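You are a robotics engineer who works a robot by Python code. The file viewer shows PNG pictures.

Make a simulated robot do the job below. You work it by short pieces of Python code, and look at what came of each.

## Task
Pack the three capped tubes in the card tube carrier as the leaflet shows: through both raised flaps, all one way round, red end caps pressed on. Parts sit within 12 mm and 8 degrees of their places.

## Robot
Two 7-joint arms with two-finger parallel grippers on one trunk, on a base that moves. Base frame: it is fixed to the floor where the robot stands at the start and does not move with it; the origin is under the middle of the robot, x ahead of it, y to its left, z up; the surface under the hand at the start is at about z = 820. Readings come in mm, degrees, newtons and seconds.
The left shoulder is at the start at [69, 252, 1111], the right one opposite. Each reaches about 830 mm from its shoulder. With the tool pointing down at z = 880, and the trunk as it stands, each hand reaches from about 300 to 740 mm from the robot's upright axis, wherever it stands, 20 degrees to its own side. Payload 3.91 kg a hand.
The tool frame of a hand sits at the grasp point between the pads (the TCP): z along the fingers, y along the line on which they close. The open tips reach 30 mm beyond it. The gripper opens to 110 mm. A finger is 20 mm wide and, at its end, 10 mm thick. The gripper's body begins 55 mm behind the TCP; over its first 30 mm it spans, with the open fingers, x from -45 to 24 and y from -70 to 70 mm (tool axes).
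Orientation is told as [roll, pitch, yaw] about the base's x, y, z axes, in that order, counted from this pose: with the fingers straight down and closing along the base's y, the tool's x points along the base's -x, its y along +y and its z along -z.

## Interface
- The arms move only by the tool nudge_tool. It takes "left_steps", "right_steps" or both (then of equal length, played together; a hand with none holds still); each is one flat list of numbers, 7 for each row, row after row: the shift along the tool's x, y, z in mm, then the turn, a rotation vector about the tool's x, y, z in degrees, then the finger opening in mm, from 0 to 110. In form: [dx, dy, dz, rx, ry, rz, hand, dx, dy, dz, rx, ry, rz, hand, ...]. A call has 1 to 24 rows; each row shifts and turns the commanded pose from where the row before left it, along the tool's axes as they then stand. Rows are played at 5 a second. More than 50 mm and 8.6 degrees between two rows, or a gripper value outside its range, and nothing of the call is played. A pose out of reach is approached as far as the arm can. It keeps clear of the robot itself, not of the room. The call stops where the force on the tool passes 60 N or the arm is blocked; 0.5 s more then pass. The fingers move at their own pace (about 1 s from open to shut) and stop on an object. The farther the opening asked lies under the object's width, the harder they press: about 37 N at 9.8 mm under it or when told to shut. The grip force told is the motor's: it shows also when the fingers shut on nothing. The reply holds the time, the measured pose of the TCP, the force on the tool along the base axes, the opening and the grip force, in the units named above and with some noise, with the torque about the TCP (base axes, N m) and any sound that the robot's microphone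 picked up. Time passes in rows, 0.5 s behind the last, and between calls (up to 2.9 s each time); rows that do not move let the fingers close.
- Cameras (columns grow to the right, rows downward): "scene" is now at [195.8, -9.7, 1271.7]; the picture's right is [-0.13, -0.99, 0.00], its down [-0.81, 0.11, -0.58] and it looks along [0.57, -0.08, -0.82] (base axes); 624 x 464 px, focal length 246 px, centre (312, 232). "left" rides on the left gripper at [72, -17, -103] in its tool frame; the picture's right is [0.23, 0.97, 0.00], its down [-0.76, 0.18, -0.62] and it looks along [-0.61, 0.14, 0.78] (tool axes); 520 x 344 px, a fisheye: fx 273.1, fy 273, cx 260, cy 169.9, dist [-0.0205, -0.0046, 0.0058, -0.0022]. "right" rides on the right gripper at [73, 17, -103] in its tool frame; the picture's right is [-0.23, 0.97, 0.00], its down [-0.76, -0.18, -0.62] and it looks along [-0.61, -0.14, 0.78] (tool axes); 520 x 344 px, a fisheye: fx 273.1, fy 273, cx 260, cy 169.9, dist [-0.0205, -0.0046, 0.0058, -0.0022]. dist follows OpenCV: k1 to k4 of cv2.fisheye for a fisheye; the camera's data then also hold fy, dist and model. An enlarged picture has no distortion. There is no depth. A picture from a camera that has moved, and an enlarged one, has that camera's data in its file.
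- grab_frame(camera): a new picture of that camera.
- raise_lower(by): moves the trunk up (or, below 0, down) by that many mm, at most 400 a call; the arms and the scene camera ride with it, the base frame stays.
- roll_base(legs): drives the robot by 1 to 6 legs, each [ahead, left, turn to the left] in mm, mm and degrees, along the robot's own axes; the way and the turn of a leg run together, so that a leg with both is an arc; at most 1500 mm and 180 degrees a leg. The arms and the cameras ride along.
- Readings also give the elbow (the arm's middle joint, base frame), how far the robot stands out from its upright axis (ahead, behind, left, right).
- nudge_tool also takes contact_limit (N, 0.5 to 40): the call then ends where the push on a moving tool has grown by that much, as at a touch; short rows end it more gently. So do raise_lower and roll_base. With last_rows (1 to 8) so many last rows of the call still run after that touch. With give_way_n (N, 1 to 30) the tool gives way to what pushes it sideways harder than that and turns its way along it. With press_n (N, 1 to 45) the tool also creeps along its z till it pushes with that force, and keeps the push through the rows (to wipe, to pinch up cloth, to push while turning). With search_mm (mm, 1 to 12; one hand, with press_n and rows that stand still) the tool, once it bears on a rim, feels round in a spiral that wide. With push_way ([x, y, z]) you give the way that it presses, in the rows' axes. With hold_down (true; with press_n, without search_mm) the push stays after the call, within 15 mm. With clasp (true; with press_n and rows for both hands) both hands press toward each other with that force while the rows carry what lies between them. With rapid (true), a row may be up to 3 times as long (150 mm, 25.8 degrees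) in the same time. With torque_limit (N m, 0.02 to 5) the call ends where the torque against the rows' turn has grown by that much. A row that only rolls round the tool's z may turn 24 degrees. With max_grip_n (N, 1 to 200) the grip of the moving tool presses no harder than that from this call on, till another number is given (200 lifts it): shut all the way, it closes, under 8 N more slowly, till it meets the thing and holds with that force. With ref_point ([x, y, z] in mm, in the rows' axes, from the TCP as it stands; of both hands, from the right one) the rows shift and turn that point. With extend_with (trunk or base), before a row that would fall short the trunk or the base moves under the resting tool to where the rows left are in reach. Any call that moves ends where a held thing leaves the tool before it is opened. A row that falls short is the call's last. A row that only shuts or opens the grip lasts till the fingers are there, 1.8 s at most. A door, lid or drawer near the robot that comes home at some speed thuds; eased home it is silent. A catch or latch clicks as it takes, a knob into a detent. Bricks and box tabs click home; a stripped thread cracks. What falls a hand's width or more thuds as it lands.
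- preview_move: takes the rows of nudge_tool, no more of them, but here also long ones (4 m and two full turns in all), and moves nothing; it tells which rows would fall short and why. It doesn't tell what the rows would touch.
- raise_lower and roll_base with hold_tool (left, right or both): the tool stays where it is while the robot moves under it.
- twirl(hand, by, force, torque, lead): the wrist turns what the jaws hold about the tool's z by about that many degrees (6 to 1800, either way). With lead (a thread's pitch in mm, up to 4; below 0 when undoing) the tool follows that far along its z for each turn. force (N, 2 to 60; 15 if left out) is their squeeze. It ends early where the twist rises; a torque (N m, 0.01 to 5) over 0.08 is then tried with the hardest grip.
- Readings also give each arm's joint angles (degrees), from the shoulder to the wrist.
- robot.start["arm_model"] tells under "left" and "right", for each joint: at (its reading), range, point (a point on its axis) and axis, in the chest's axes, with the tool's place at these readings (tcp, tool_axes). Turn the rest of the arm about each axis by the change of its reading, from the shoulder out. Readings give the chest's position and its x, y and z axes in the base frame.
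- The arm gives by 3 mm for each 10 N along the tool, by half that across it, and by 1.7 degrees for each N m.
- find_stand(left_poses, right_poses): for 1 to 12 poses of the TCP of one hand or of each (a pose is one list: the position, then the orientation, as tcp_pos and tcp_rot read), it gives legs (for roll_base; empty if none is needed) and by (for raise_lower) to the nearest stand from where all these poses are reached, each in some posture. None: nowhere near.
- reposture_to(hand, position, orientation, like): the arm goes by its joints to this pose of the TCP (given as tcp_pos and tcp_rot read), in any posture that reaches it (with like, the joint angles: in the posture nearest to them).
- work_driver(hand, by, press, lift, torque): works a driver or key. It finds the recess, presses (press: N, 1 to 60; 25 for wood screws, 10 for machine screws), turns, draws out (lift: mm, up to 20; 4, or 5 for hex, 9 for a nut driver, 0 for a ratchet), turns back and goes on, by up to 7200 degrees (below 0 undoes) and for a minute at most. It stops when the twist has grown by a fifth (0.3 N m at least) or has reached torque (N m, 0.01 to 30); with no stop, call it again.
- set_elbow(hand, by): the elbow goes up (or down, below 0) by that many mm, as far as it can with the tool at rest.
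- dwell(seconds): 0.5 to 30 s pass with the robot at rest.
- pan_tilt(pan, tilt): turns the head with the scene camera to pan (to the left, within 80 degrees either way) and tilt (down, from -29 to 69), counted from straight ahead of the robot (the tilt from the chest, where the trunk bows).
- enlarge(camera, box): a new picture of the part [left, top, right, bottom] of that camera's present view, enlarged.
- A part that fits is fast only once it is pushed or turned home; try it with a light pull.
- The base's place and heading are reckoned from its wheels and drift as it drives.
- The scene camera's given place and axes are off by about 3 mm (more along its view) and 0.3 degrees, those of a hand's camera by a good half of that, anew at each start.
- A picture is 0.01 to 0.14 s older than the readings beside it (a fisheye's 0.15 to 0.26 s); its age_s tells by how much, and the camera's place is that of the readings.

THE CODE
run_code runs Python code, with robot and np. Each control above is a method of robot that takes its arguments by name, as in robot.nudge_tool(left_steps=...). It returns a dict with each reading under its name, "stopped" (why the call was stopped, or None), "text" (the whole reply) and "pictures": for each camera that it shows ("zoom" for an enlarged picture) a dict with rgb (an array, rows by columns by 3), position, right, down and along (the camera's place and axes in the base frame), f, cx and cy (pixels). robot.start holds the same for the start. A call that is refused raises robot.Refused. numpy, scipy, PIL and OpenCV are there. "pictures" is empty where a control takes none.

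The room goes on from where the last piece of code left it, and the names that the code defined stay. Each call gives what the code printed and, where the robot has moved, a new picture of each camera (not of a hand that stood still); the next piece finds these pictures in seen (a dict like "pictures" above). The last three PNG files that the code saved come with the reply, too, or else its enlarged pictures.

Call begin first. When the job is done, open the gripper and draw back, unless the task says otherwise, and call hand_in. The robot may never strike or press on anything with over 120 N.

Request:
begin()

```text
The code runs in /workdir/runs/start0.
t: 0.0
left_tcp_pos: [352.5, 94.5, 1082.4]
left_tcp_rot: [0.0, 0.0, 0.0]
left_wrist_force: [0.4, -0.5, 0.0]
left_ft_torque: [0.0, -0.02, 0.02]
left_grip_width: 109.9
left_grip_force: 0.1
left_joint angles: [132.3, 29.6, -72.5, 122.0, 113.2, -103.5, 97.0]
left_elbow: [361.1, 392.6, 1188.7]
right_tcp_pos: [357.4, -240.9, 1060.3]
right_tcp_rot: [0.0, 0.0, 0.0]
right_wrist_force: [0.8, 0.3, 0.5]
right_ft_torque: [0.02, -0.01, 0.0]
right_grip_width: 110.2
right_grip_force: 0.1
right_joint angles: [133.8, 58.8, -77.5, 130.9, -67.2, 103.5, -104.4]
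right_elbow: [256.6, -522.0, 1168.4]
trunk travel left (down, up): [-375.0, 139.0]
robot x, y, heading: [-1.7, 1.6, -0.2]
stands out: [436.0, 300.0, 460.0, 589.0]
chest position: [51.6, 0.1, 1120.8]
chest axes: [[0.8749, 0.0, -0.4843], [0.0, 1.0, 0.0], [0.4843, 0.0, 0.8749]]
head pan, tilt: [-7.7, 54.6]
at 0 s; pictures: scene, right, left
```

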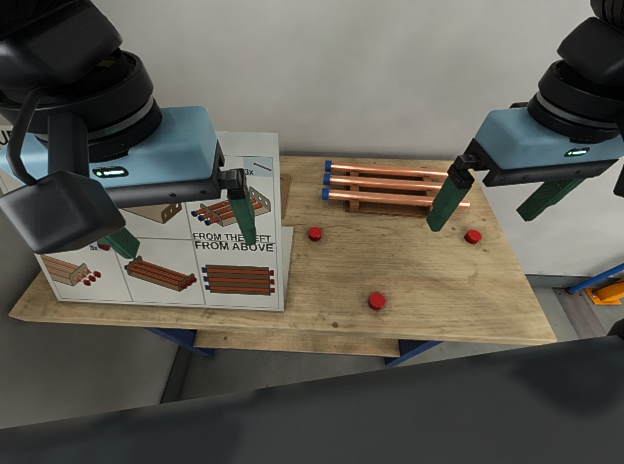

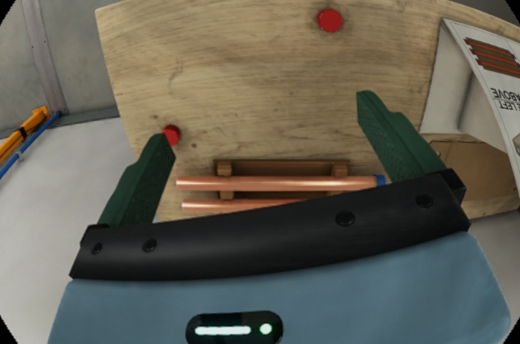

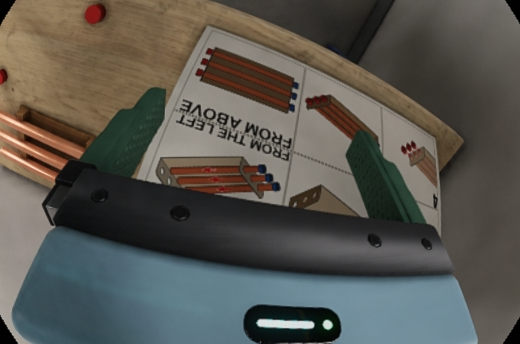

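```python
import numpy as np, cv2, os
from PIL import Image
print(os.getcwd())
print({k:v for k,v in robot.start.items() if k not in('pictures','text')})
for k,p in robot.start['pictures'].items():
    print(k,{a:b for a,b in p.items() if a!='rgb'})
r=robot.enlarge(camera='scene',box=[0,110,310,340])
r=robot.enlarge(camera='scene',box=[270,130,570,350])
```

```text
/workdir/runs/start0
{'stopped': None, 't': 0.0, 'left_tcp_pos': [352.5, 94.5, 1082.4], 'left_tcp_rot': [0.0, 0.0, 0.0], 'left_wrist_force': [0.4, -0.5, 0.0], 'left_ft_torque': [0.0, -0.02, 0.02], 'left_grip_width': 109.9, 'left_grip_force': 0.1, 'left_joint angles': [132.3, 29.6, -72.5, 122.0, 113.2, -103.5, 97.0], 'left_elbow': [361.1, 392.6, 1188.7], 'right_tcp_pos': [357.4, -240.9, 1060.3], 'right_tcp_rot': [0.0, 0.0, 0.0], 'right_wrist_force': [0.8, 0.3, 0.5], 'right_ft_torque': [0.02, -0.01, 0.0], 'right_grip_width': 110.2, 'right_grip_force': 0.1, 'right_joint angles': [133.8, 58.8, -77.5, 130.9, -67.2, 103.5, -104.4], 'right_elbow': [256.6, -522.0, 1168.4], 'trunk travel left (down, up)': [-375.0, 139.0], 'robot x, y, heading': [-1.7, 1.6, -0.2], 'stands out': [436.0, 300.0, 460.0, 589.0], 'chest position': [51.6, 0.1, 1120.8], 'chest axes': [[0.8749, 0.0, -0.4843], [0.0, 1.0, 0.0], [0.4843, 0.0, 0.8749]], 'head pan, tilt': [-7.7, 54.6], 'arm_model': {'left': {'at': [132.34, 29.58, -72.5, 122.02, 113.21, -103.5, 97.04], 'range': [[-66.0, 170.0], [-23.0, 147.0], [-147.0, 147.0], [2.0, 144.0], [-164.0, 164.0], [-115.0, 115.0], [-172.0, 172.0]], 'point': [[20.0, 182.0, 0.0], [20.0, 252.0, 0.0], [84.2, 301.3, 58.5], [238.3, 391.4, 211.1], [235.6, 295.9, 249.0], [190.2, 94.3, 279.6], [216.8, 94.3, 231.5]], 'axis': [[0.0, -1.0, 0.0], [-0.6735, 0.0, 0.7392], [-0.6429, -0.4936, -0.5857], [0.752, -0.2614, -0.6051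], [0.2175, 0.965, -0.1467], [-0.8683, 0.1226, -0.4807], [-0.4843, 0.0001, 0.8749]], 'slides': [False, False, False, False, False, False, False], 'tcp': [282.2, 94.3, 113.4], 'tool_axes': [[-0.8749, 0.0001, -0.4843], [0.0001, 1.0, -0.0001], [0.4843, -0.0001, -0.8749]]}, 'right': {'at': [133.85, 58.83, -77.48, 130.89, -67.16, 103.5, -104.36], 'range': [[-66.0, 170.0], [-23.0, 147.0], [-147.0, 147.0], [2.0, 144.0], [-164.0, 164.0], [-115.0, 115.0], [-172.0, 172.0]], 'point': [[20.0, -182.0, 0.0], [20.0, -252.0, 0.0], [57.3, -337.4, 35.8], [157.8, -521.6, 141.4], [184.7, -438.5, 195.5], [205.1, -241.7, 262.5], [231.8, -241.7, 214.4]], 'axis': [[0.0, -1.0, 0.0], [0.6927, 0.0, -0.7212], [0.3732, -0.8557, 0.3585], [-0.81, -0.1122, 0.5755], [0.0976, 0.942, 0.321], [-0.8473, 0.2478, -0.4698], [0.4849, 0.0, -0.8746]], 'slides': [False, False, False, False, False, False, False], 'tcp': [297.2, -241.7, 96.4], 'tool_axes': [[-0.8746, -0.0001, -0.4849], [-0.0001, 1.0, -0.0001], [0.4849, 0.0, -0.8746]]}}}
scene {'position': array([ 195.8,   -9.7, 1271.7]), 'right': array([-0.1345, -0.9909,  0.    ]), 'down': array([-0.8079,  0.1097, -0.579 ]), 'along': array([ 0.5738, -0.0779, -0.8153]), 'f': 245.9, 'cx': 312.0, 'cy': 232.0, 'age_s': 0.028}
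right {'position': array([ 285.8, -225.9, 1163.9]), 'right': array([2.268e-01, 9.740e-01, 1.000e-04]), 'down': array([ 0.7618, -0.1774,  0.6231]), 'along': array([ 0.6068, -0.1413, -0.7822]), 'f': 273.1, 'cx': 260.0, 'cy': 169.9, 'fy': 273.0, 'dist': array([-0.0205, -0.0046,  0.0058, -0.0022]), 'model': 'fisheye', 'age_s': 0.225}
left {'position': array([ 279.7,   77.9, 1186.4]), 'right': array([-0.2269,  0.974 ,  0.001 ]), 'down': array([0.7616, 0.1767, 0.6234]), 'along': array([ 0.607 ,  0.1422, -0.7819]), 'f': 273.1, 'cx': 260.0, 'cy': 169.9, 'fy': 273.0, 'dist': array([-0.0205, -0.0046,  0.0058, -0.0022]), 'model': 'fisheye', 'age_s': 0.189}
at 0 s; pictures: 002_zoom.png, 003_zoom.png
```

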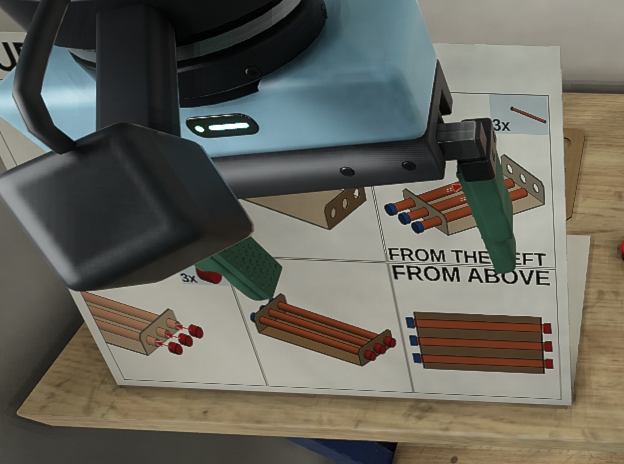

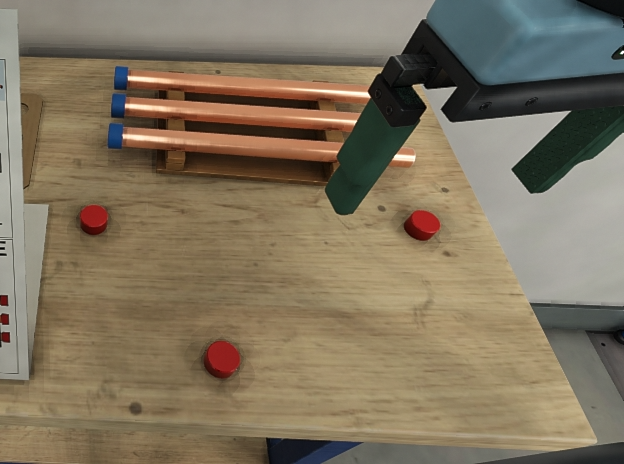

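```python
from scipy.spatial.transform import Rotation as Rot
R0=np.diag([-1.,1.,-1.])
def RfromRPY(rpy): return Rot.from_euler('xyz',rpy,degrees=True).as_matrix()@R0
def RPY(R): return Rot.from_matrix(R@R0.T).as_euler('xyz',degrees=True)
S={'last':robot.start}
def upd(r):
    if r and 'left_tcp_pos' in r: S['last']=r
    return r
def pose(h):
    r=S['last']; return np.array(r[h+'_tcp_pos'],float),RfromRPY(r[h+'_tcp_rot'])
GR={'left':110,'right':110}
def rows_to(p0,Ra,p1,Rb,g,step=40,astep=8,n=None):
    rv=Rot.from_matrix(Ra.T@Rb).as_rotvec(degrees=True)
    if n is None: n=max(1,int(np.ceil(max(np.linalg.norm(p1-p0)/step,np.linalg.norm(rv)/astep))))
    rows=[];R=Ra.copy();d=(p1-p0)/n
    for i in range(n):
        rows.append(list(R.T@d)+list(rv/n)+[g])
        R=R@Rot.from_rotvec(rv/n,degrees=True).as_matrix()
    return rows
def flat(rows): return [float(x) for r in rows for x in r]
def st(r=None,h=None):
    r=r or S['last']
    for k in ([h] if h else ['left','right']):
        print(k,'pos',r[k+'_tcp_pos'],'rot',r[k+'_tcp_rot'],'F',r[k+'_wrist_force'],'T',r[k+'_ft_torque'],'w',r[k+'_grip_width'],'gf',r[k+'_grip_force'])
    if r.get('stopped'): print('STOPPED:',r['stopped'])
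    for k in r:
        if 'sound' in k or 'heard' in k: print(k,r[k])
def move(h,p=None,R=None,g=None,step=40,astep=8,quiet=False,**kw):
    p0,Ra=pose(h)
    p=p0 if p is None else np.array(p,float)
    if R is None: R=Ra
    elif np.shape(R)==(3,): R=RfromRPY(R)
    if g is not None: GR[h]=g
    rows=rows_to(p0,Ra,p,R,GR[h],step,astep)
    for i in range(0,len(rows),24):
        r=upd(robot.nudge_tool(**{h+'_steps':flat(rows[i:i+24])},**kw))
        if r['stopped']: break
    if not quiet: st(r,h)
    return r
def prev(h,p,R):
    p0,Ra=pose(h)
    if np.shape(R)==(3,): R=RfromRPY(R)
    rows=rows_to(p0,Ra,np.array(p,float),R,GR[h],100,20)
    r=robot.preview_move(**{h+'_steps':flat(rows)})
    print(r['text']); return r
r=move('left',[352,94,1130])
print(r['text'])
r=move('left',[300,400,1150])
r=move('right',[330,-400,1100])
```

```text
left pos [351.9, 94.1, 1130.7] rot [0.0, 0.0, 0.0] F [0.3, 0.2, -0.4] T [0.01, 0.0, -0.03] w 109.9 gf 0.1
t: 0.9
left_tcp_pos: [351.9, 94.1, 1130.7]
left_tcp_rot: [0.0, 0.0, 0.0]
left_wrist_force: [0.3, 0.2, -0.4]
left_ft_torque: [0.01, 0.0, -0.03]
left_grip_width: 109.9
left_grip_force: 0.1
left_joint angles: [141.8, 29.7, -75.4, 117.1, 120.4, -102.6, 93.5]
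left_elbow: [343.5, 392.8, 1238.6]
right_tcp_pos: [357.6, -240.9, 1059.9]
right_tcp_rot: [0.0, 0.0, 0.0]
right_wrist_force: [0.4, 0.8, -0.1]
right_ft_torque: [0.01, -0.06, 0.04]
right_grip_width: 110.2
right_grip_force: 0.0
right_joint angles: [133.5, 58.9, -77.7, 131.0, -67.5, 103.3, -104.4]
right_elbow: [255.5, -523.1, 1168.8]
left joints allow a turn about the tool's z of: [270.0, -90.0]
trunk travel left (down, up): [-375.0, 139.0]
robot x, y, heading: [-1.7, 1.6, -0.2]
stands out: [427.0, 299.0, 459.0, 590.0]
chest position: [51.2, 0.6, 1122.5]
chest axes: [[0.8762, 0.0, -0.4819], [0.0, 1.0, 0.0], [0.4819, 0.0, 0.8762]]
head pan, tilt: [-7.7, 54.6]
left pos [334.1, 197.2, 1135.3] rot [0.0, 0.0, -0.1] F [0.8, 0.8, 0.2] T [-0.05, -0.06, 0.0] w 109.9 gf 0.0
STOPPED: stopped in row 5 (left hand): the arm was blocked (forearm on something outside); the commanded pose is now the measured one
right pos [332.2, -386.0, 1095.7] rot [0.0, 0.0, 0.0] F [-0.2, -0.5, 0.2] T [0.02, -0.03, -0.02] w 110.2 gf 0.1
STOPPED: stopped in row 5 (left hand): the arm was blocked (forearm on something outside); the commanded pose is now the measured one
at 5 s; hardest press of base, trunk or arm so far: 62 N; pictures: scene, right, left
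```

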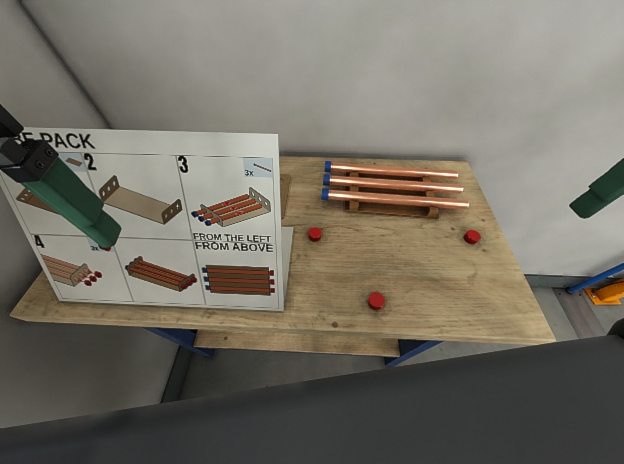

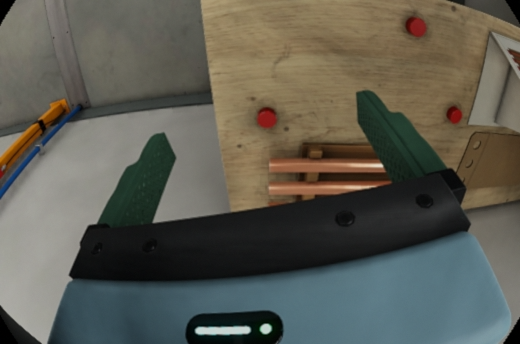

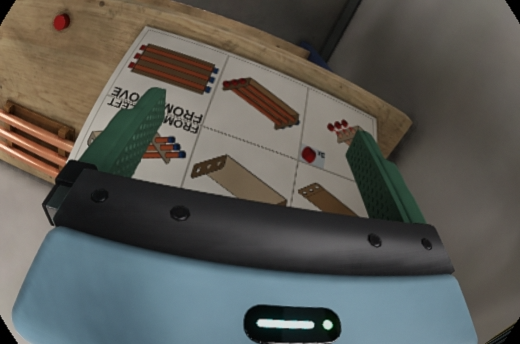

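```python
print(S['last']['text'])
r=move('left',[345,150,1135])
print(r['text'])
def savepic(p,name):
    Image.fromarray(p['rgb']).save(name)
r=upd(robot.pan_tilt(pan=55,tilt=25))
p=robot.grab_frame(camera='scene')['pictures']['scene']; savepic(p,'a.png')
r=upd(robot.pan_tilt(pan=-55,tilt=25))
p=robot.grab_frame(camera='scene')['pictures']['scene']; savepic(p,'b.png')
r=upd(robot.pan_tilt(pan=10,tilt=45))
```

```text
t: 4.8
left_tcp_pos: [334.3, 198.9, 1132.8]
left_tcp_rot: [0.2, 0.5, 0.0]
left_wrist_force: [0.0, -1.2, -1.2]
left_ft_torque: [0.02, 0.0, 0.0]
left_grip_width: 109.9
left_grip_force: 0.1
left_joint angles: [139.6, 48.2, -69.9, 126.0, 124.3, -109.1, 86.1]
left_elbow: [291.1, 483.8, 1208.5]
right_tcp_pos: [332.2, -386.0, 1095.7]
right_tcp_rot: [0.0, 0.0, 0.0]
right_wrist_force: [-0.2, -0.5, 0.2]
right_ft_torque: [0.02, -0.03, -0.02]
right_grip_width: 110.2
right_grip_force: 0.1
right_joint angles: [141.6, 82.1, -78.7, 126.5, -65.8, 114.6, -130.0]
right_elbow: [131.7, -576.8, 1145.6]
right joints allow a turn about the tool's z of: [300.0, -40.0]
the left forearm leant on something, up to 64 N
trunk travel left (down, up): [-377.0, 138.0]
robot x, y, heading: [-1.6, 1.7, -0.2]
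stands out: [388.0, 299.0, 553.0, 647.0]
chest position: [52.0, -0.6, 1122.5]
chest axes: [[0.8761, 0.0002, -0.482], [0.0, 1.0, 0.0004], [0.482, -0.0003, 0.8761]]
head pan, tilt: [-7.7, 54.6]
hardest press of base, trunk or arm so far: 62 N
stops so far: 2
stopped in row 5 (left hand): the arm was blocked (forearm on something outside); the commanded pose is now the measured one
left pos [346.0, 151.4, 1134.7] rot [0.3, 0.6, 0.1] F [-0.1, 0.2, -0.1] T [-0.02, 0.02, -0.01] w 109.9 gf 0.1
t: 5.7
left_tcp_pos: [346.0, 151.4, 1134.7]
left_tcp_rot: [0.3, 0.6, 0.1]
left_wrist_force: [-0.1, 0.2, -0.1]
left_ft_torque: [-0.02, 0.02, -0.01]
left_grip_width: 109.9
left_grip_force: 0.1
left_joint angles: [143.5, 39.6, -75.0, 121.4, 123.7, -105.0, 88.8]
left_elbow: [316.8, 444.3, 1229.7]
right_tcp_pos: [331.8, -385.0, 1096.2]
right_tcp_rot: [0.0, -0.1, 0.0]
right_wrist_force: [0.0, -0.3, 0.7]
right_ft_torque: [0.01, -0.02, -0.01]
right_grip_width: 110.2
right_grip_force: 0.0
right_joint angles: [141.9, 82.0, -78.4, 126.3, -65.5, 115.0, -129.9]
right_elbow: [138.2, -576.4, 1143.1]
left joints allow a turn about the tool's z of: [260.0, -90.0]
trunk travel left (down, up): [-377.0, 138.0]
robot x, y, heading: [-1.7, 1.6, -0.2]
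stands out: [407.0, 300.0, 512.0, 646.0]
chest position: [51.0, 0.6, 1121.0]
chest axes: [[0.8748, 0.0, -0.4845], [-0.0001, 1.0, -0.0001], [0.4845, 0.0001, 0.8748]]
head pan, tilt: [-7.7, 54.6]
hardest press of base, trunk or arm so far: 62 N
stops so far: 2
at 11 s; hardest press of base, trunk or arm so far: 62 N; pictures: scene, left, a.png, b.png
```

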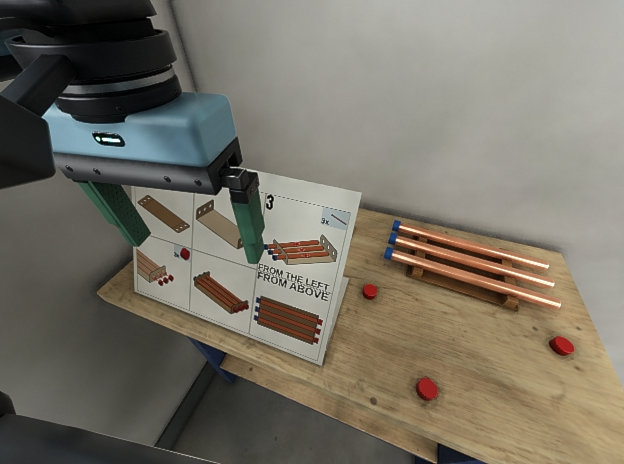

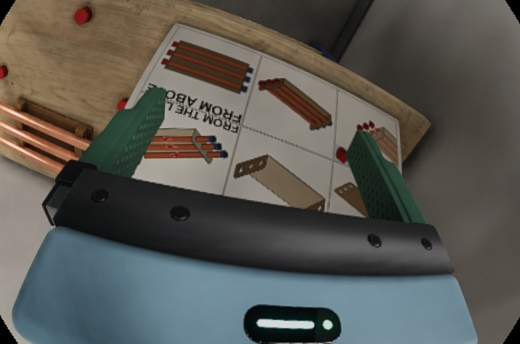

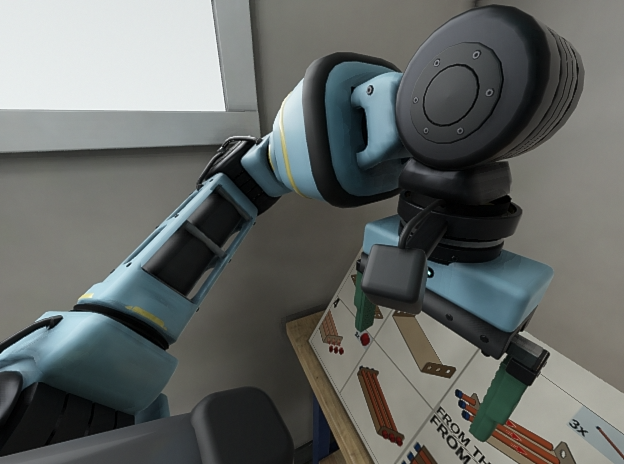

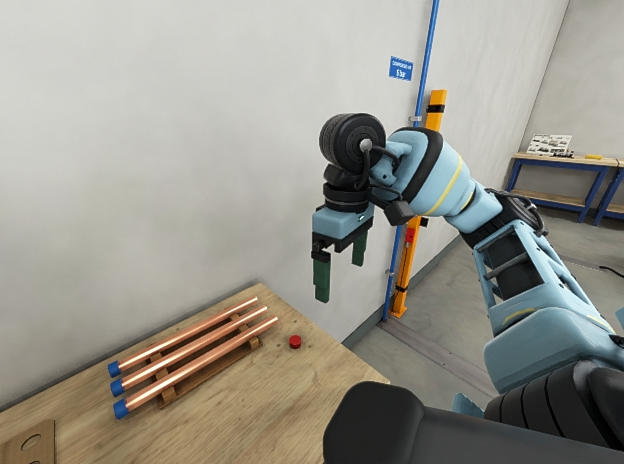

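```python
r=move('left',[400,-60,1180],R=[0,0,0])
print(r['left_elbow'],r['stands out'])
r=upd(robot.pan_tilt(pan=35,tilt=45))
```

```text
left pos [399.7, -62.7, 1181.0] rot [0.2, 0.2, -0.1] F [0.5, -0.1, 0.5] T [0.01, 0.0, 0.0] w 109.9 gf 0.1
[361.2, 229.8, 1278.3] [453.0, 299.0, 311.0, 647.0]
at 14 s; hardest press of base, trunk or arm so far: 62 N; pictures: scene, left
```

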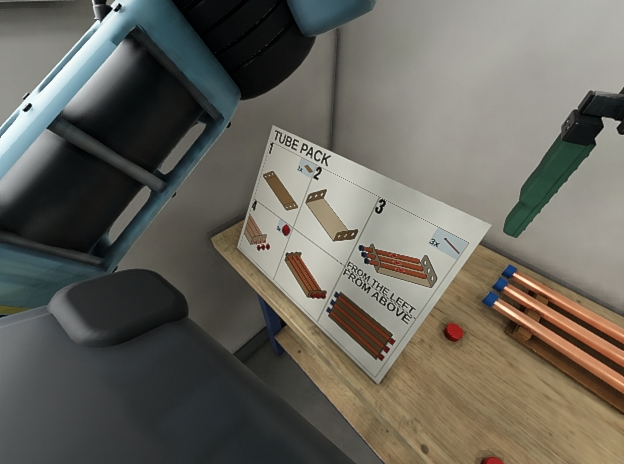

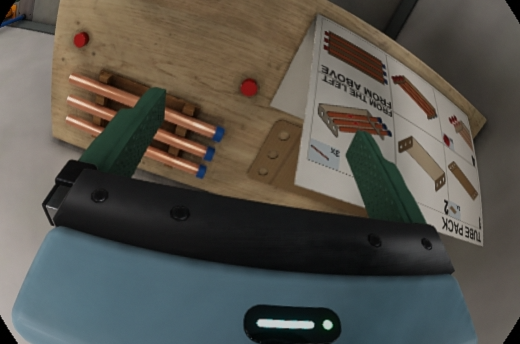

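```python
r=robot.enlarge(camera='scene',box=[230,120,390,260])
r=robot.enlarge(camera='scene',box=[335,185,485,335])
r=robot.enlarge(camera='scene',box=[230,190,420,370])
```

```text
at 14 s; hardest press of base, trunk or arm so far: 62 N; pictures: 018_zoom.png, 019_zoom.png, 020_zoom.png
```

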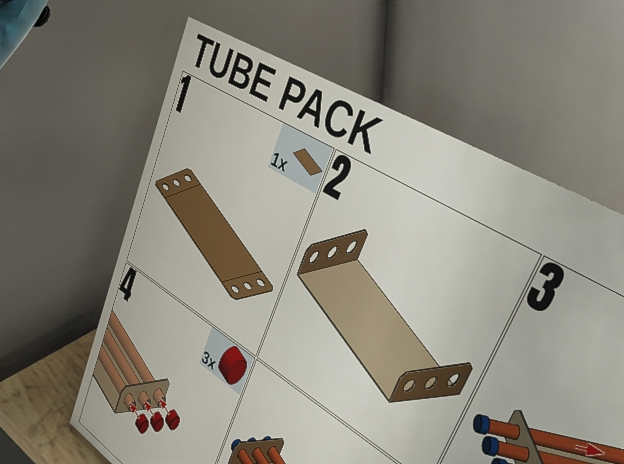

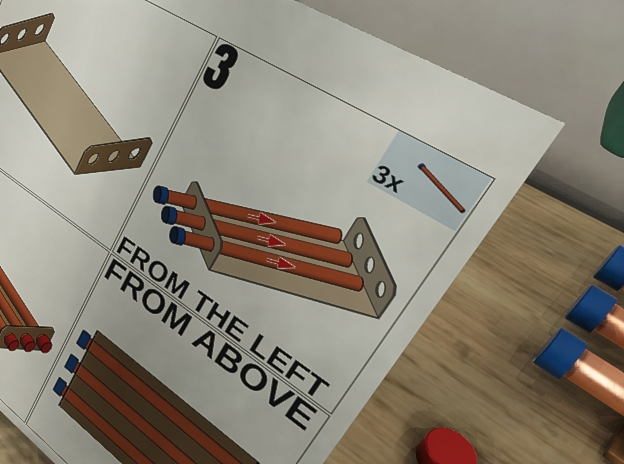

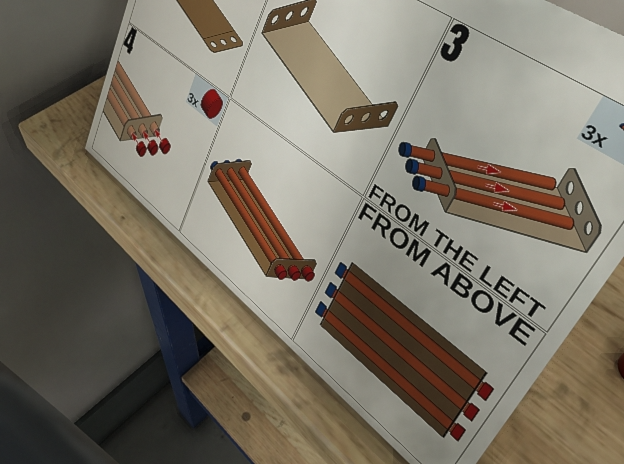

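```python
def ray(p,u,v):
    fy=p.get('fy',p['f'])
    x=(u-p['cx'])/p['f']; y=(v-p['cy'])/fy
    if p.get('model')=='fisheye':
        k=p['dist']; td=np.hypot(x,y); t=td
        for _ in range(20):
            t=td/(1+k[0]*t**2+k[1]*t**4+k[2]*t**6+k[3]*t**8)
        s=np.sin(t)/td if td>1e-9 else 1
        d=x*s*np.array(p['right'])+y*s*np.array(p['down'])+np.cos(t)*np.array(p['along'])
    else:
        d=x*np.array(p['right'])+y*np.array(p['down'])+np.array(p['along'])
    return np.array(p['position'],float),d/np.linalg.norm(d)
def onz(p,u,v,z=820):
    o,d=ray(p,u,v); return o+d*(z-o[2])/d[2]
def proj(p,X):
    X=np.atleast_2d(np.array(X,float))-p['position']
    x=X@p['right'];y=X@p['down'];z=X@p['along']
    fy=p.get('fy',p['f'])
    if p.get('model')=='fisheye':
        k=p['dist'];r=np.hypot(x,y);t=np.arctan2(r,z);td=t*(1+k[0]*t**2+k[1]*t**4+k[2]*t**6+k[3]*t**8)
        s=td/np.maximum(r,1e-9); out=np.c_[p['cx']+p['f']*x*s,p['cy']+fy*y*s]
    else: out=np.c_[p['cx']+p['f']*x/z,p['cy']+fy*y/z]
    return out[0] if len(out)==1 else out
def tri(obs):
    A=np.zeros((3,3));b=np.zeros(3);rs=[]
    for p,u,v in obs:
        o,d=ray(p,u,v);M=np.eye(3)-np.outer(d,d);A+=M;b+=M@o;rs.append((o,M))
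    X=np.linalg.solve(A,b)
    return X,[round(float(np.linalg.norm(M@(X-o))),1) for o,M in rs]
def grab(c): return robot.grab_frame(camera=c)['pictures'][c]
def zoom(c,box): return robot.enlarge(camera=c,box=[int(b) for b in box])['pictures']['zoom']
def ortho(p,x0,x1,y0,y1,z=820,s=2,name=None,grid=50):
    # picture up = +x, picture right = -y
    xs=np.arange(x1,x0,-1/s);ys=np.arange(y1,y0,-1/s)
    Y,X=np.meshgrid(ys,xs);P=np.c_[X.ravel(),Y.ravel(),np.full(X.size,z)]
    uv=proj(p,P).reshape(X.shape+(2,)).astype(np.float32)
    im=cv2.remap(p['rgb'],uv[...,0],uv[...,1],cv2.INTER_CUBIC)
    if grid:
        ov=im.copy()
        for gx in range(int(np.ceil(x0/grid))*grid,int(x1)+1,grid):
            r_=int((x1-gx)*s);cv2.line(ov,(0,r_),(im.shape[1],r_),(0,255,255),1)
        for gy in range(int(np.ceil(y0/grid))*grid,int(y1)+1,grid):
            c_=int((y1-gy)*s);cv2.line(ov,(c_,0),(c_,im.shape[0]),(0,255,255),1)
        im=cv2.addWeighted(im,0.7,ov,0.3,0)
        for gx in range(int(np.ceil(x0/grid))*grid,int(x1)+1,grid):
            cv2.putText(im,str(gx),(2,int((x1-gx)*s)-2),0,0.4,(255,255,0),1)
        for gy in range(int(np.ceil(y0/grid))*grid,int(y1)+1,grid):
            cv2.putText(im,str(gy),(int((y1-gy)*s)+2,12),0,0.4,(255,255,0),1)
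    if name: Image.fromarray(im).save(name)
    return im
np.set_printoptions(precision=1,suppress=True)
ortho(seen['left'],200,800,-500,600,s=1,name='a.png')
ortho(robot.start['pictures']['scene'],200,800,-500,600,s=1,name='b.png')
```

```text
at 14 s; hardest press of base, trunk or arm so far: 62 N; pictures: a.png, b.png
```

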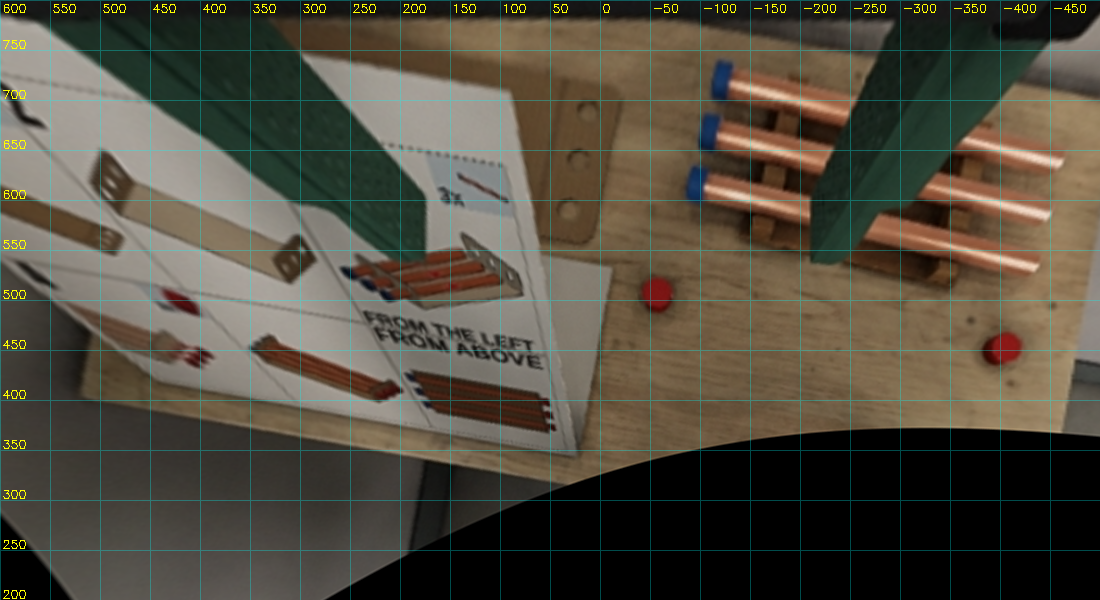

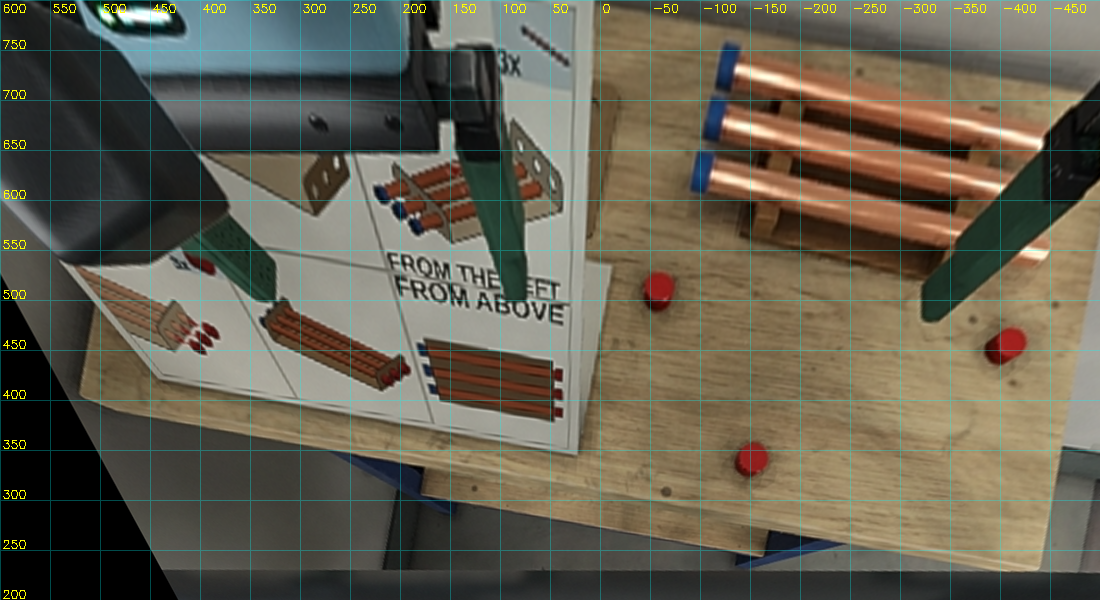

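```python
s0=robot.start['pictures']['scene']; L=seen['left']; sc=seen['scene']
print('top right',tri([(s0,278,133),(L,295,186),(sc,490,224)]))
print('top left',tri([(L,483,246),(sc,273,125)]))
print('bot right',tri([(s0,283,311),(L,318,14),(sc,379,384)]))
print('bot left',tri([(s0,58,301),(sc,237,247)]))
print('capA',tri([(s0,315,233),(L,249,88),(sc,454,331)]))
print('blue1',tri([(s0,326,193),(L,219,133),(sc,490,299)]))
print('open1',tri([(s0,470,204),(L,69,76)]))
print(robot.find_stand(left_poses=[[600,100,1100,0,0,-10]])['text'])
```

```text
top right (array([ 492.7,   -4.7, 1083.7]), [0.3, 2.0, 1.7])
top left (array([ 563.8,  405.4, 1085.9]), [1.0, 1.0])
bot right (array([342.5,  21.8, 828.4]), [1.5, 2.5, 3.2])
bot left (array([411.2, 423.6, 837.7]), [0.3, 0.3])
capA (array([500.4, -57.8, 833.9]), [0.2, 1.8, 1.9])
blue1 (array([585.6, -94.1, 863.7]), [1.6, 1.3, 2.1])
open1 (array([ 514.7, -408. ,  859.5]), [1.4, 1.4])
legs: [[75.0, 0.0, 0.0]]
by: 0.0
at 14 s; hardest press of base, trunk or arm so far: 62 N; pictures: scene
```

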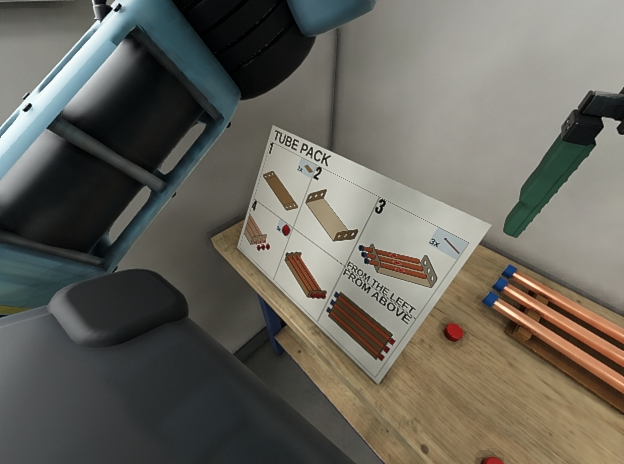

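```python
r=move('right',[350,-300,1130],R=[0,0,0])
r=upd(robot.roll_base(legs=[[0,-60,0],[-20,-90,-10.1]]))
print(r['text'])
r=upd(robot.pan_tilt(pan=0,tilt=55))
```

```text
right pos [351.3, -300.5, 1130.3] rot [-0.1, 0.0, 0.0] F [-0.1, -0.7, -0.3] T [0.03, 0.03, 0.01] w 110.2 gf 0.0
t: 18.0
left_tcp_pos: [353.1, -277.7, 1180.8]
left_tcp_rot: [0.0, 0.1, -10.6]
left_wrist_force: [0.3, -0.3, -0.5]
left_ft_torque: [0.05, 0.01, -0.01]
left_grip_width: 109.9
left_grip_force: 0.1
left_joint angles: [148.4, 1.1, -78.5, 81.2, 118.3, -104.9, 86.7]
left_elbow: [365.3, 18.6, 1279.3]
right_tcp_pos: [263.2, -503.2, 1130.6]
right_tcp_rot: [0.1, 0.1, -10.4]
right_wrist_force: [0.0, -0.6, 0.2]
right_ft_torque: [-0.01, 0.0, -0.01]
right_grip_width: 110.2
right_grip_force: 0.0
right_joint angles: [146.0, 65.7, -78.3, 123.8, -58.7, 112.5, -114.4]
right_elbow: [84.1, -716.1, 1186.9]
trunk travel left (down, up): [-374.0, 140.0]
robot x, y, heading: [-25.6, -145.2, -10.4]
stands out: [453.0, 300.0, 311.0, 614.0]
chest position: [23.8, -153.8, 1119.6]
chest axes: [[0.8598, -0.1582, -0.4855], [0.1813, 0.9834, 0.0006], [0.4773, -0.0885, 0.8743]]
head pan, tilt: [34.9, 45.0]
hardest press of base, trunk or arm so far: 62 N
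stops so far: 2
at 19 s; hardest press of base, trunk or arm so far: 62 N; pictures: scene, right, left
```

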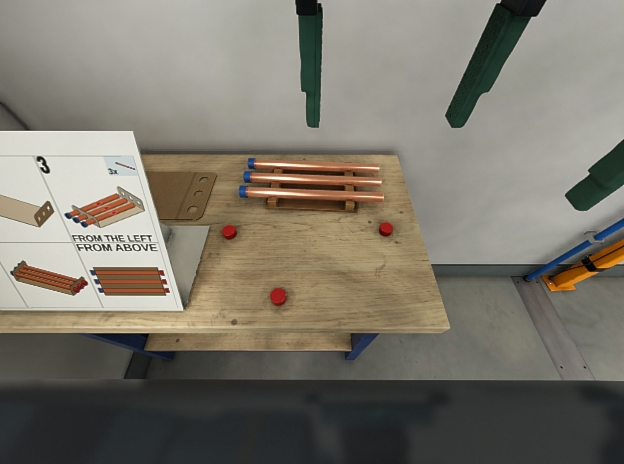

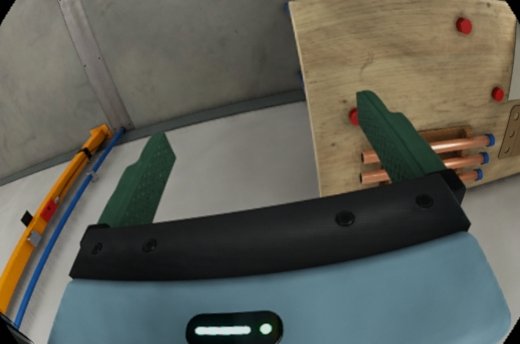

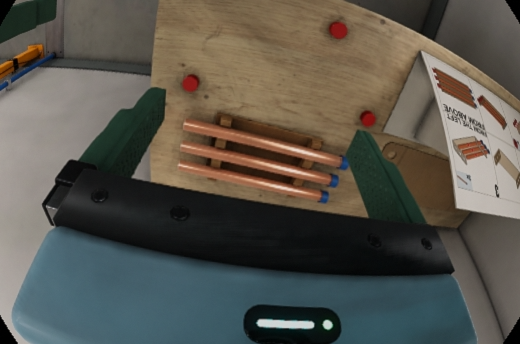

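```python
BY=-10.4
W=Rot.from_euler('z',-BY,degrees=True).as_matrix()   # base -> bench
def pose(h):
    r=S['last']; return W@np.array(r[h+'_tcp_pos'],float),W@RfromRPY(r[h+'_tcp_rot'])
def force(h,r=None):
    r=r or S['last']; return W@np.array(r[h+'_wrist_force'])
def torque(h,r=None):
    r=r or S['last']; return W@np.array(r[h+'_ft_torque'])
def B(p):
    if p.get('bench'): return p
    q=dict(p)
    for k in('position','right','down','along'): q[k]=W@np.array(p[k],float)
    q['bench']=True
    return q
def grab(c): return B(robot.grab_frame(camera=c)['pictures'][c])
def zoom(c,box): return B(robot.enlarge(camera=c,box=[int(b) for b in box])['pictures']['zoom'])
def st(r=None,h=None):
    r=r or S['last']
    for k in ([h] if h else ['left','right']):
        p=W@np.array(r[k+'_tcp_pos']);R=W@RfromRPY(r[k+'_tcp_rot'])
        print(k,'pos',p,'rot',RPY(R),'F',force(k,r),'T',[round(float(x),2) for x in torque(k,r)],'w',r[k+'_grip_width'],'gf',r[k+'_grip_force'],'elb',W@np.array(r[k+'_elbow']))
    if r.get('stopped'): print('STOPPED:',r['stopped'])
    known=('t:','left_','right_','trunk travel','robot x','stands out','chest ','head pan','left joints','right joints','hardest press','stops so far')
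    for l in r['text'].split('\n'):
        if not l.startswith(known) and l!=r.get('stopped'): print('  >>',l)
st()
print(W@np.array(S['last']['robot x, y, heading'][:2]+[0]))
z=zoom('scene',[130,130,290,250])
ortho(z,480,800,-100,300,s=2,name='a.png')
ortho(B(seen['scene']),280,820,-450,300,s=1.5,name='b.png')
ortho(B(seen['left']),280,820,-450,600,s=1.2,name='c.png')
```

```text
left pos [ 397.6 -209.  1180.8] rot [ 0.   0.1 -0.2] F [ 0.6  0.1 -0.1] T [-0.01, -0.0, 0.01] w 109.9 gf 0.0 elb [ 356.2   80.  1277. ]
right pos [ 349.7 -447.  1130.8] rot [0.1 0.1 0. ] F [ 0.6  0.  -0.9] T [0.01, -0.02, 0.0] w 110.2 gf 0.0 elb [ 212.  -689.2 1186.9]
[   1.  -147.7    0. ]
at 19 s; hardest press of base, trunk or arm so far: 62 N; pictures: a.png, b.png, c.png
```

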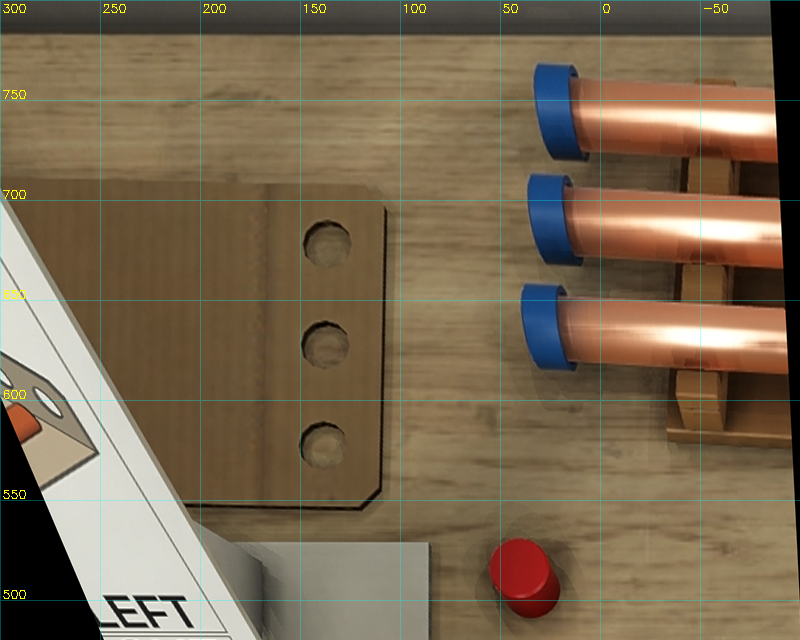

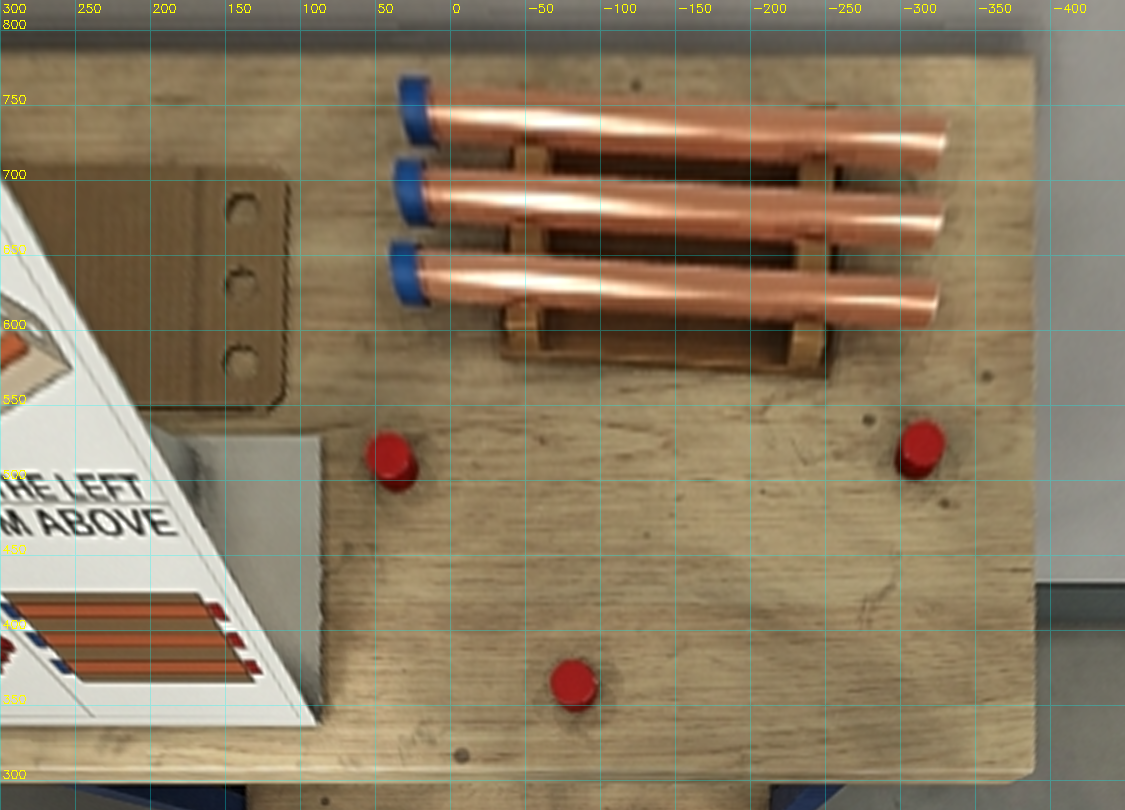

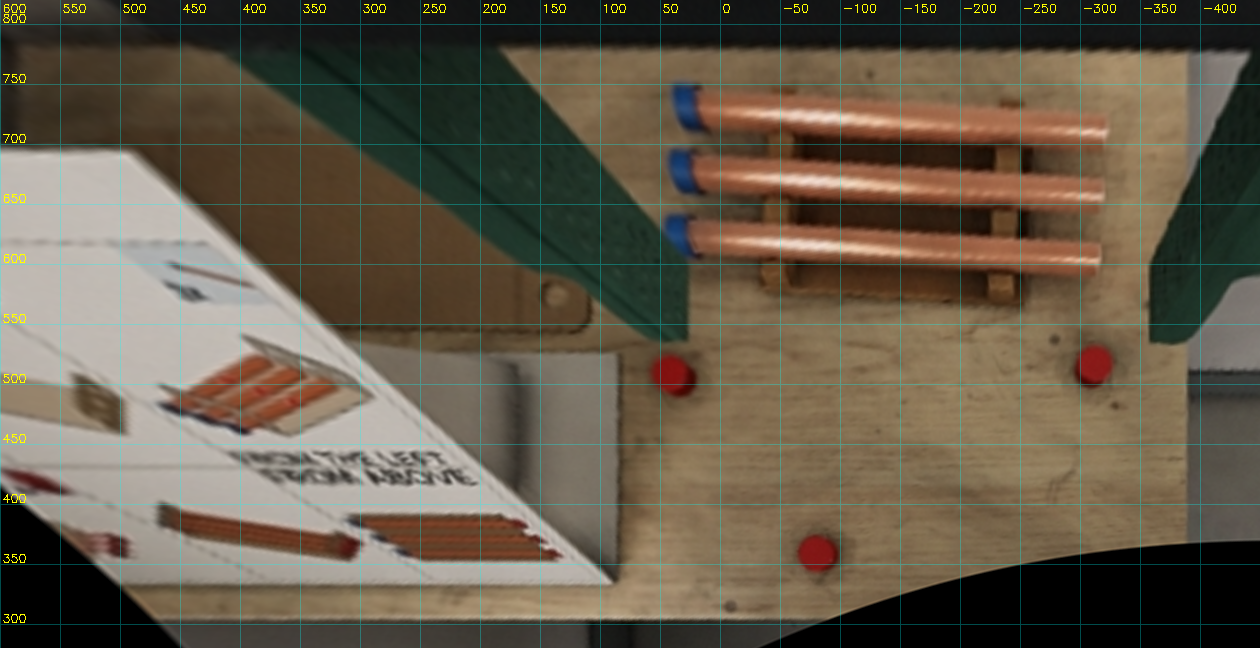

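```python
z=zoom('scene',[280,60,370,140])
def toBase(p,R):
    if np.shape(R)==(3,): R=RfromRPY(R)
    return [float(x) for x in list(W.T@np.array(p,float))+list(RPY(W.T@R))]
print(robot.find_stand(right_poses=[toBase([628,125,850],[0,0,0]),toBase([628,125,1000],[0,0,0])])['text'])
print(robot.find_stand(left_poses=[toBase([628,125,850],[0,0,0]),toBase([628,125,1000],[0,0,0])])['text'])
r=prev('left',[628,125,1180],[0,0,0])
z=zoom('scene',[170,160,230,230])
z=zoom('scene',[205,175,275,250])
```

```text
legs: [[150.0, 225.0, 0.0]]
by: 0.0
legs: [[75.0, 0.0, 0.0]]
by: 0.0
every row is in reach
at 19 s; hardest press of base, trunk or arm so far: 62 N; pictures: scene, 028_zoom.png, 032_zoom.png, 033_zoom.png
```

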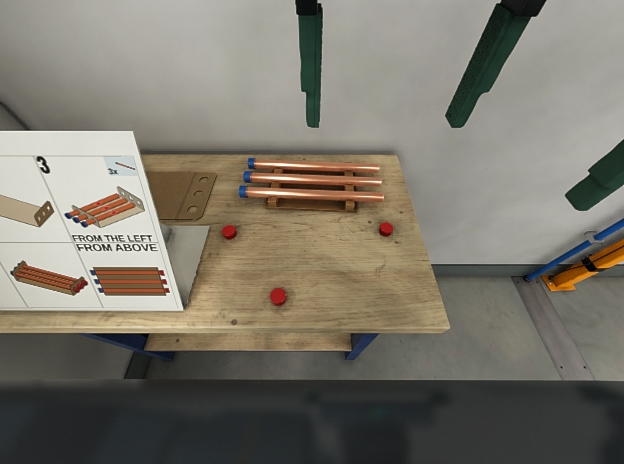

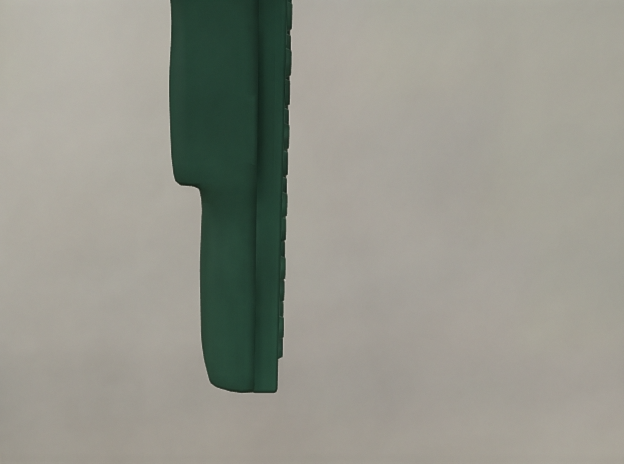

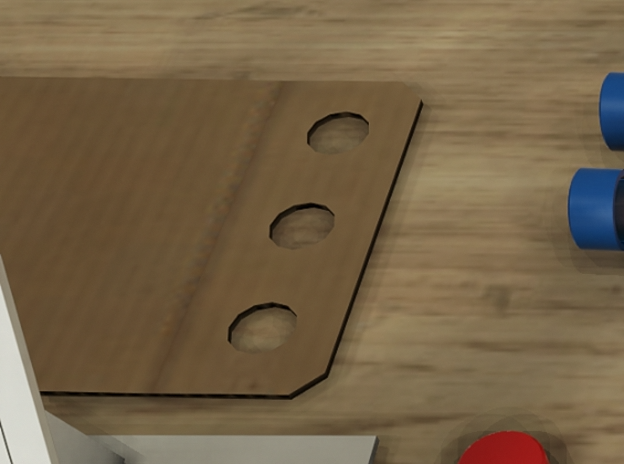

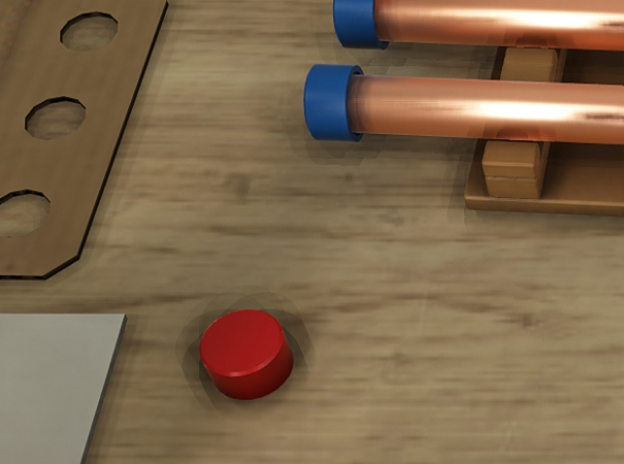

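```python
r=prev('right',[330,-470,1080],[0,0,100])
r=move('right',[330,-470,1080],[0,0,100])
```

```text
right hand would fall short: row 4, 5, 6 (row 4: joint 6, 7 at its end (1 is at the shoulder); short by 4.0 mm and 7.0 degrees; another posture of the arm reaches the last pose; with extend_with the robot looks for a place from which the rows are in reach)
right pos [ 336.7 -459.1 1099.7] rot [-0.2  0.  59.6] F [-0.2 -0.3 -0.5] T [-0.0, 0.02, 0.0] w 110.2 gf 0.0 elb [ 208.5 -698.9 1147.2]
  >> right hand out of reach, approached as far as the arm can: row 9 (row 9: joint 6, 7 at its end (1 is at the shoulder); short by 5.0 mm and 7.0 degrees)
at 22 s; hardest press of base, trunk or arm so far: 62 N; pictures: scene, right
```

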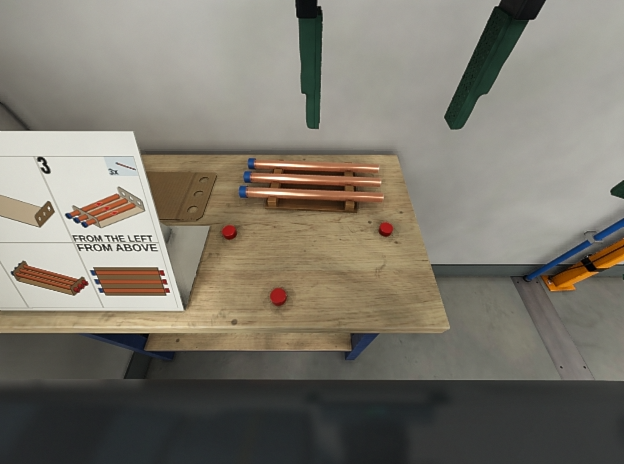

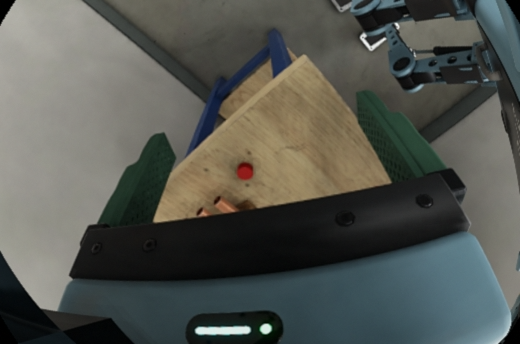

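```python
p1=B(seen['right'])
for uv in [(400,65),(362,40),(372,10),(500,70)]:
    print(uv,[onz(p1,*uv,z=z) for z in (0,300,600,800)])
r=move('right',[350,-450,1080],[0,25,40])
```

```text
(400, 65) [array([  4.6, 174. ,   0. ]), array([ 74.9,   2.6, 300. ]), array([ 145.1, -168.8,  600. ]), array([ 191.9, -283. ,  800. ])]
(362, 40) [array([ 97.6, -48.7,  -0. ]), array([ 144.7, -164.6,  300. ]), array([ 191.7, -280.5,  600. ]), array([ 223.1, -357.7,  800. ])]
(372, 10) [array([ -29.9, -135.3,    0. ]), array([  48.9, -229.6,  300. ]), array([ 127.8, -323.9,  600. ]), array([ 180.3, -386.8,  800. ])]
(500, 70) [array([-614.6,  610.8,    0. ]), array([-390.1,  330.6,  300. ]), array([-165.6,   50.4,  600. ]), array([ -15.9, -136.4,  800. ])]
right pos [ 350.  -450.3 1081.2] rot [ 0.2 24.9 40. ] F [-0.4  0.5  0.6] T [0.02, -0.02, 0.0] w 110.2 gf 0.1 elb [ 244.5 -657.1 1225.6]
at 24 s; hardest press of base, trunk or arm so far: 62 N; pictures: scene, right
```

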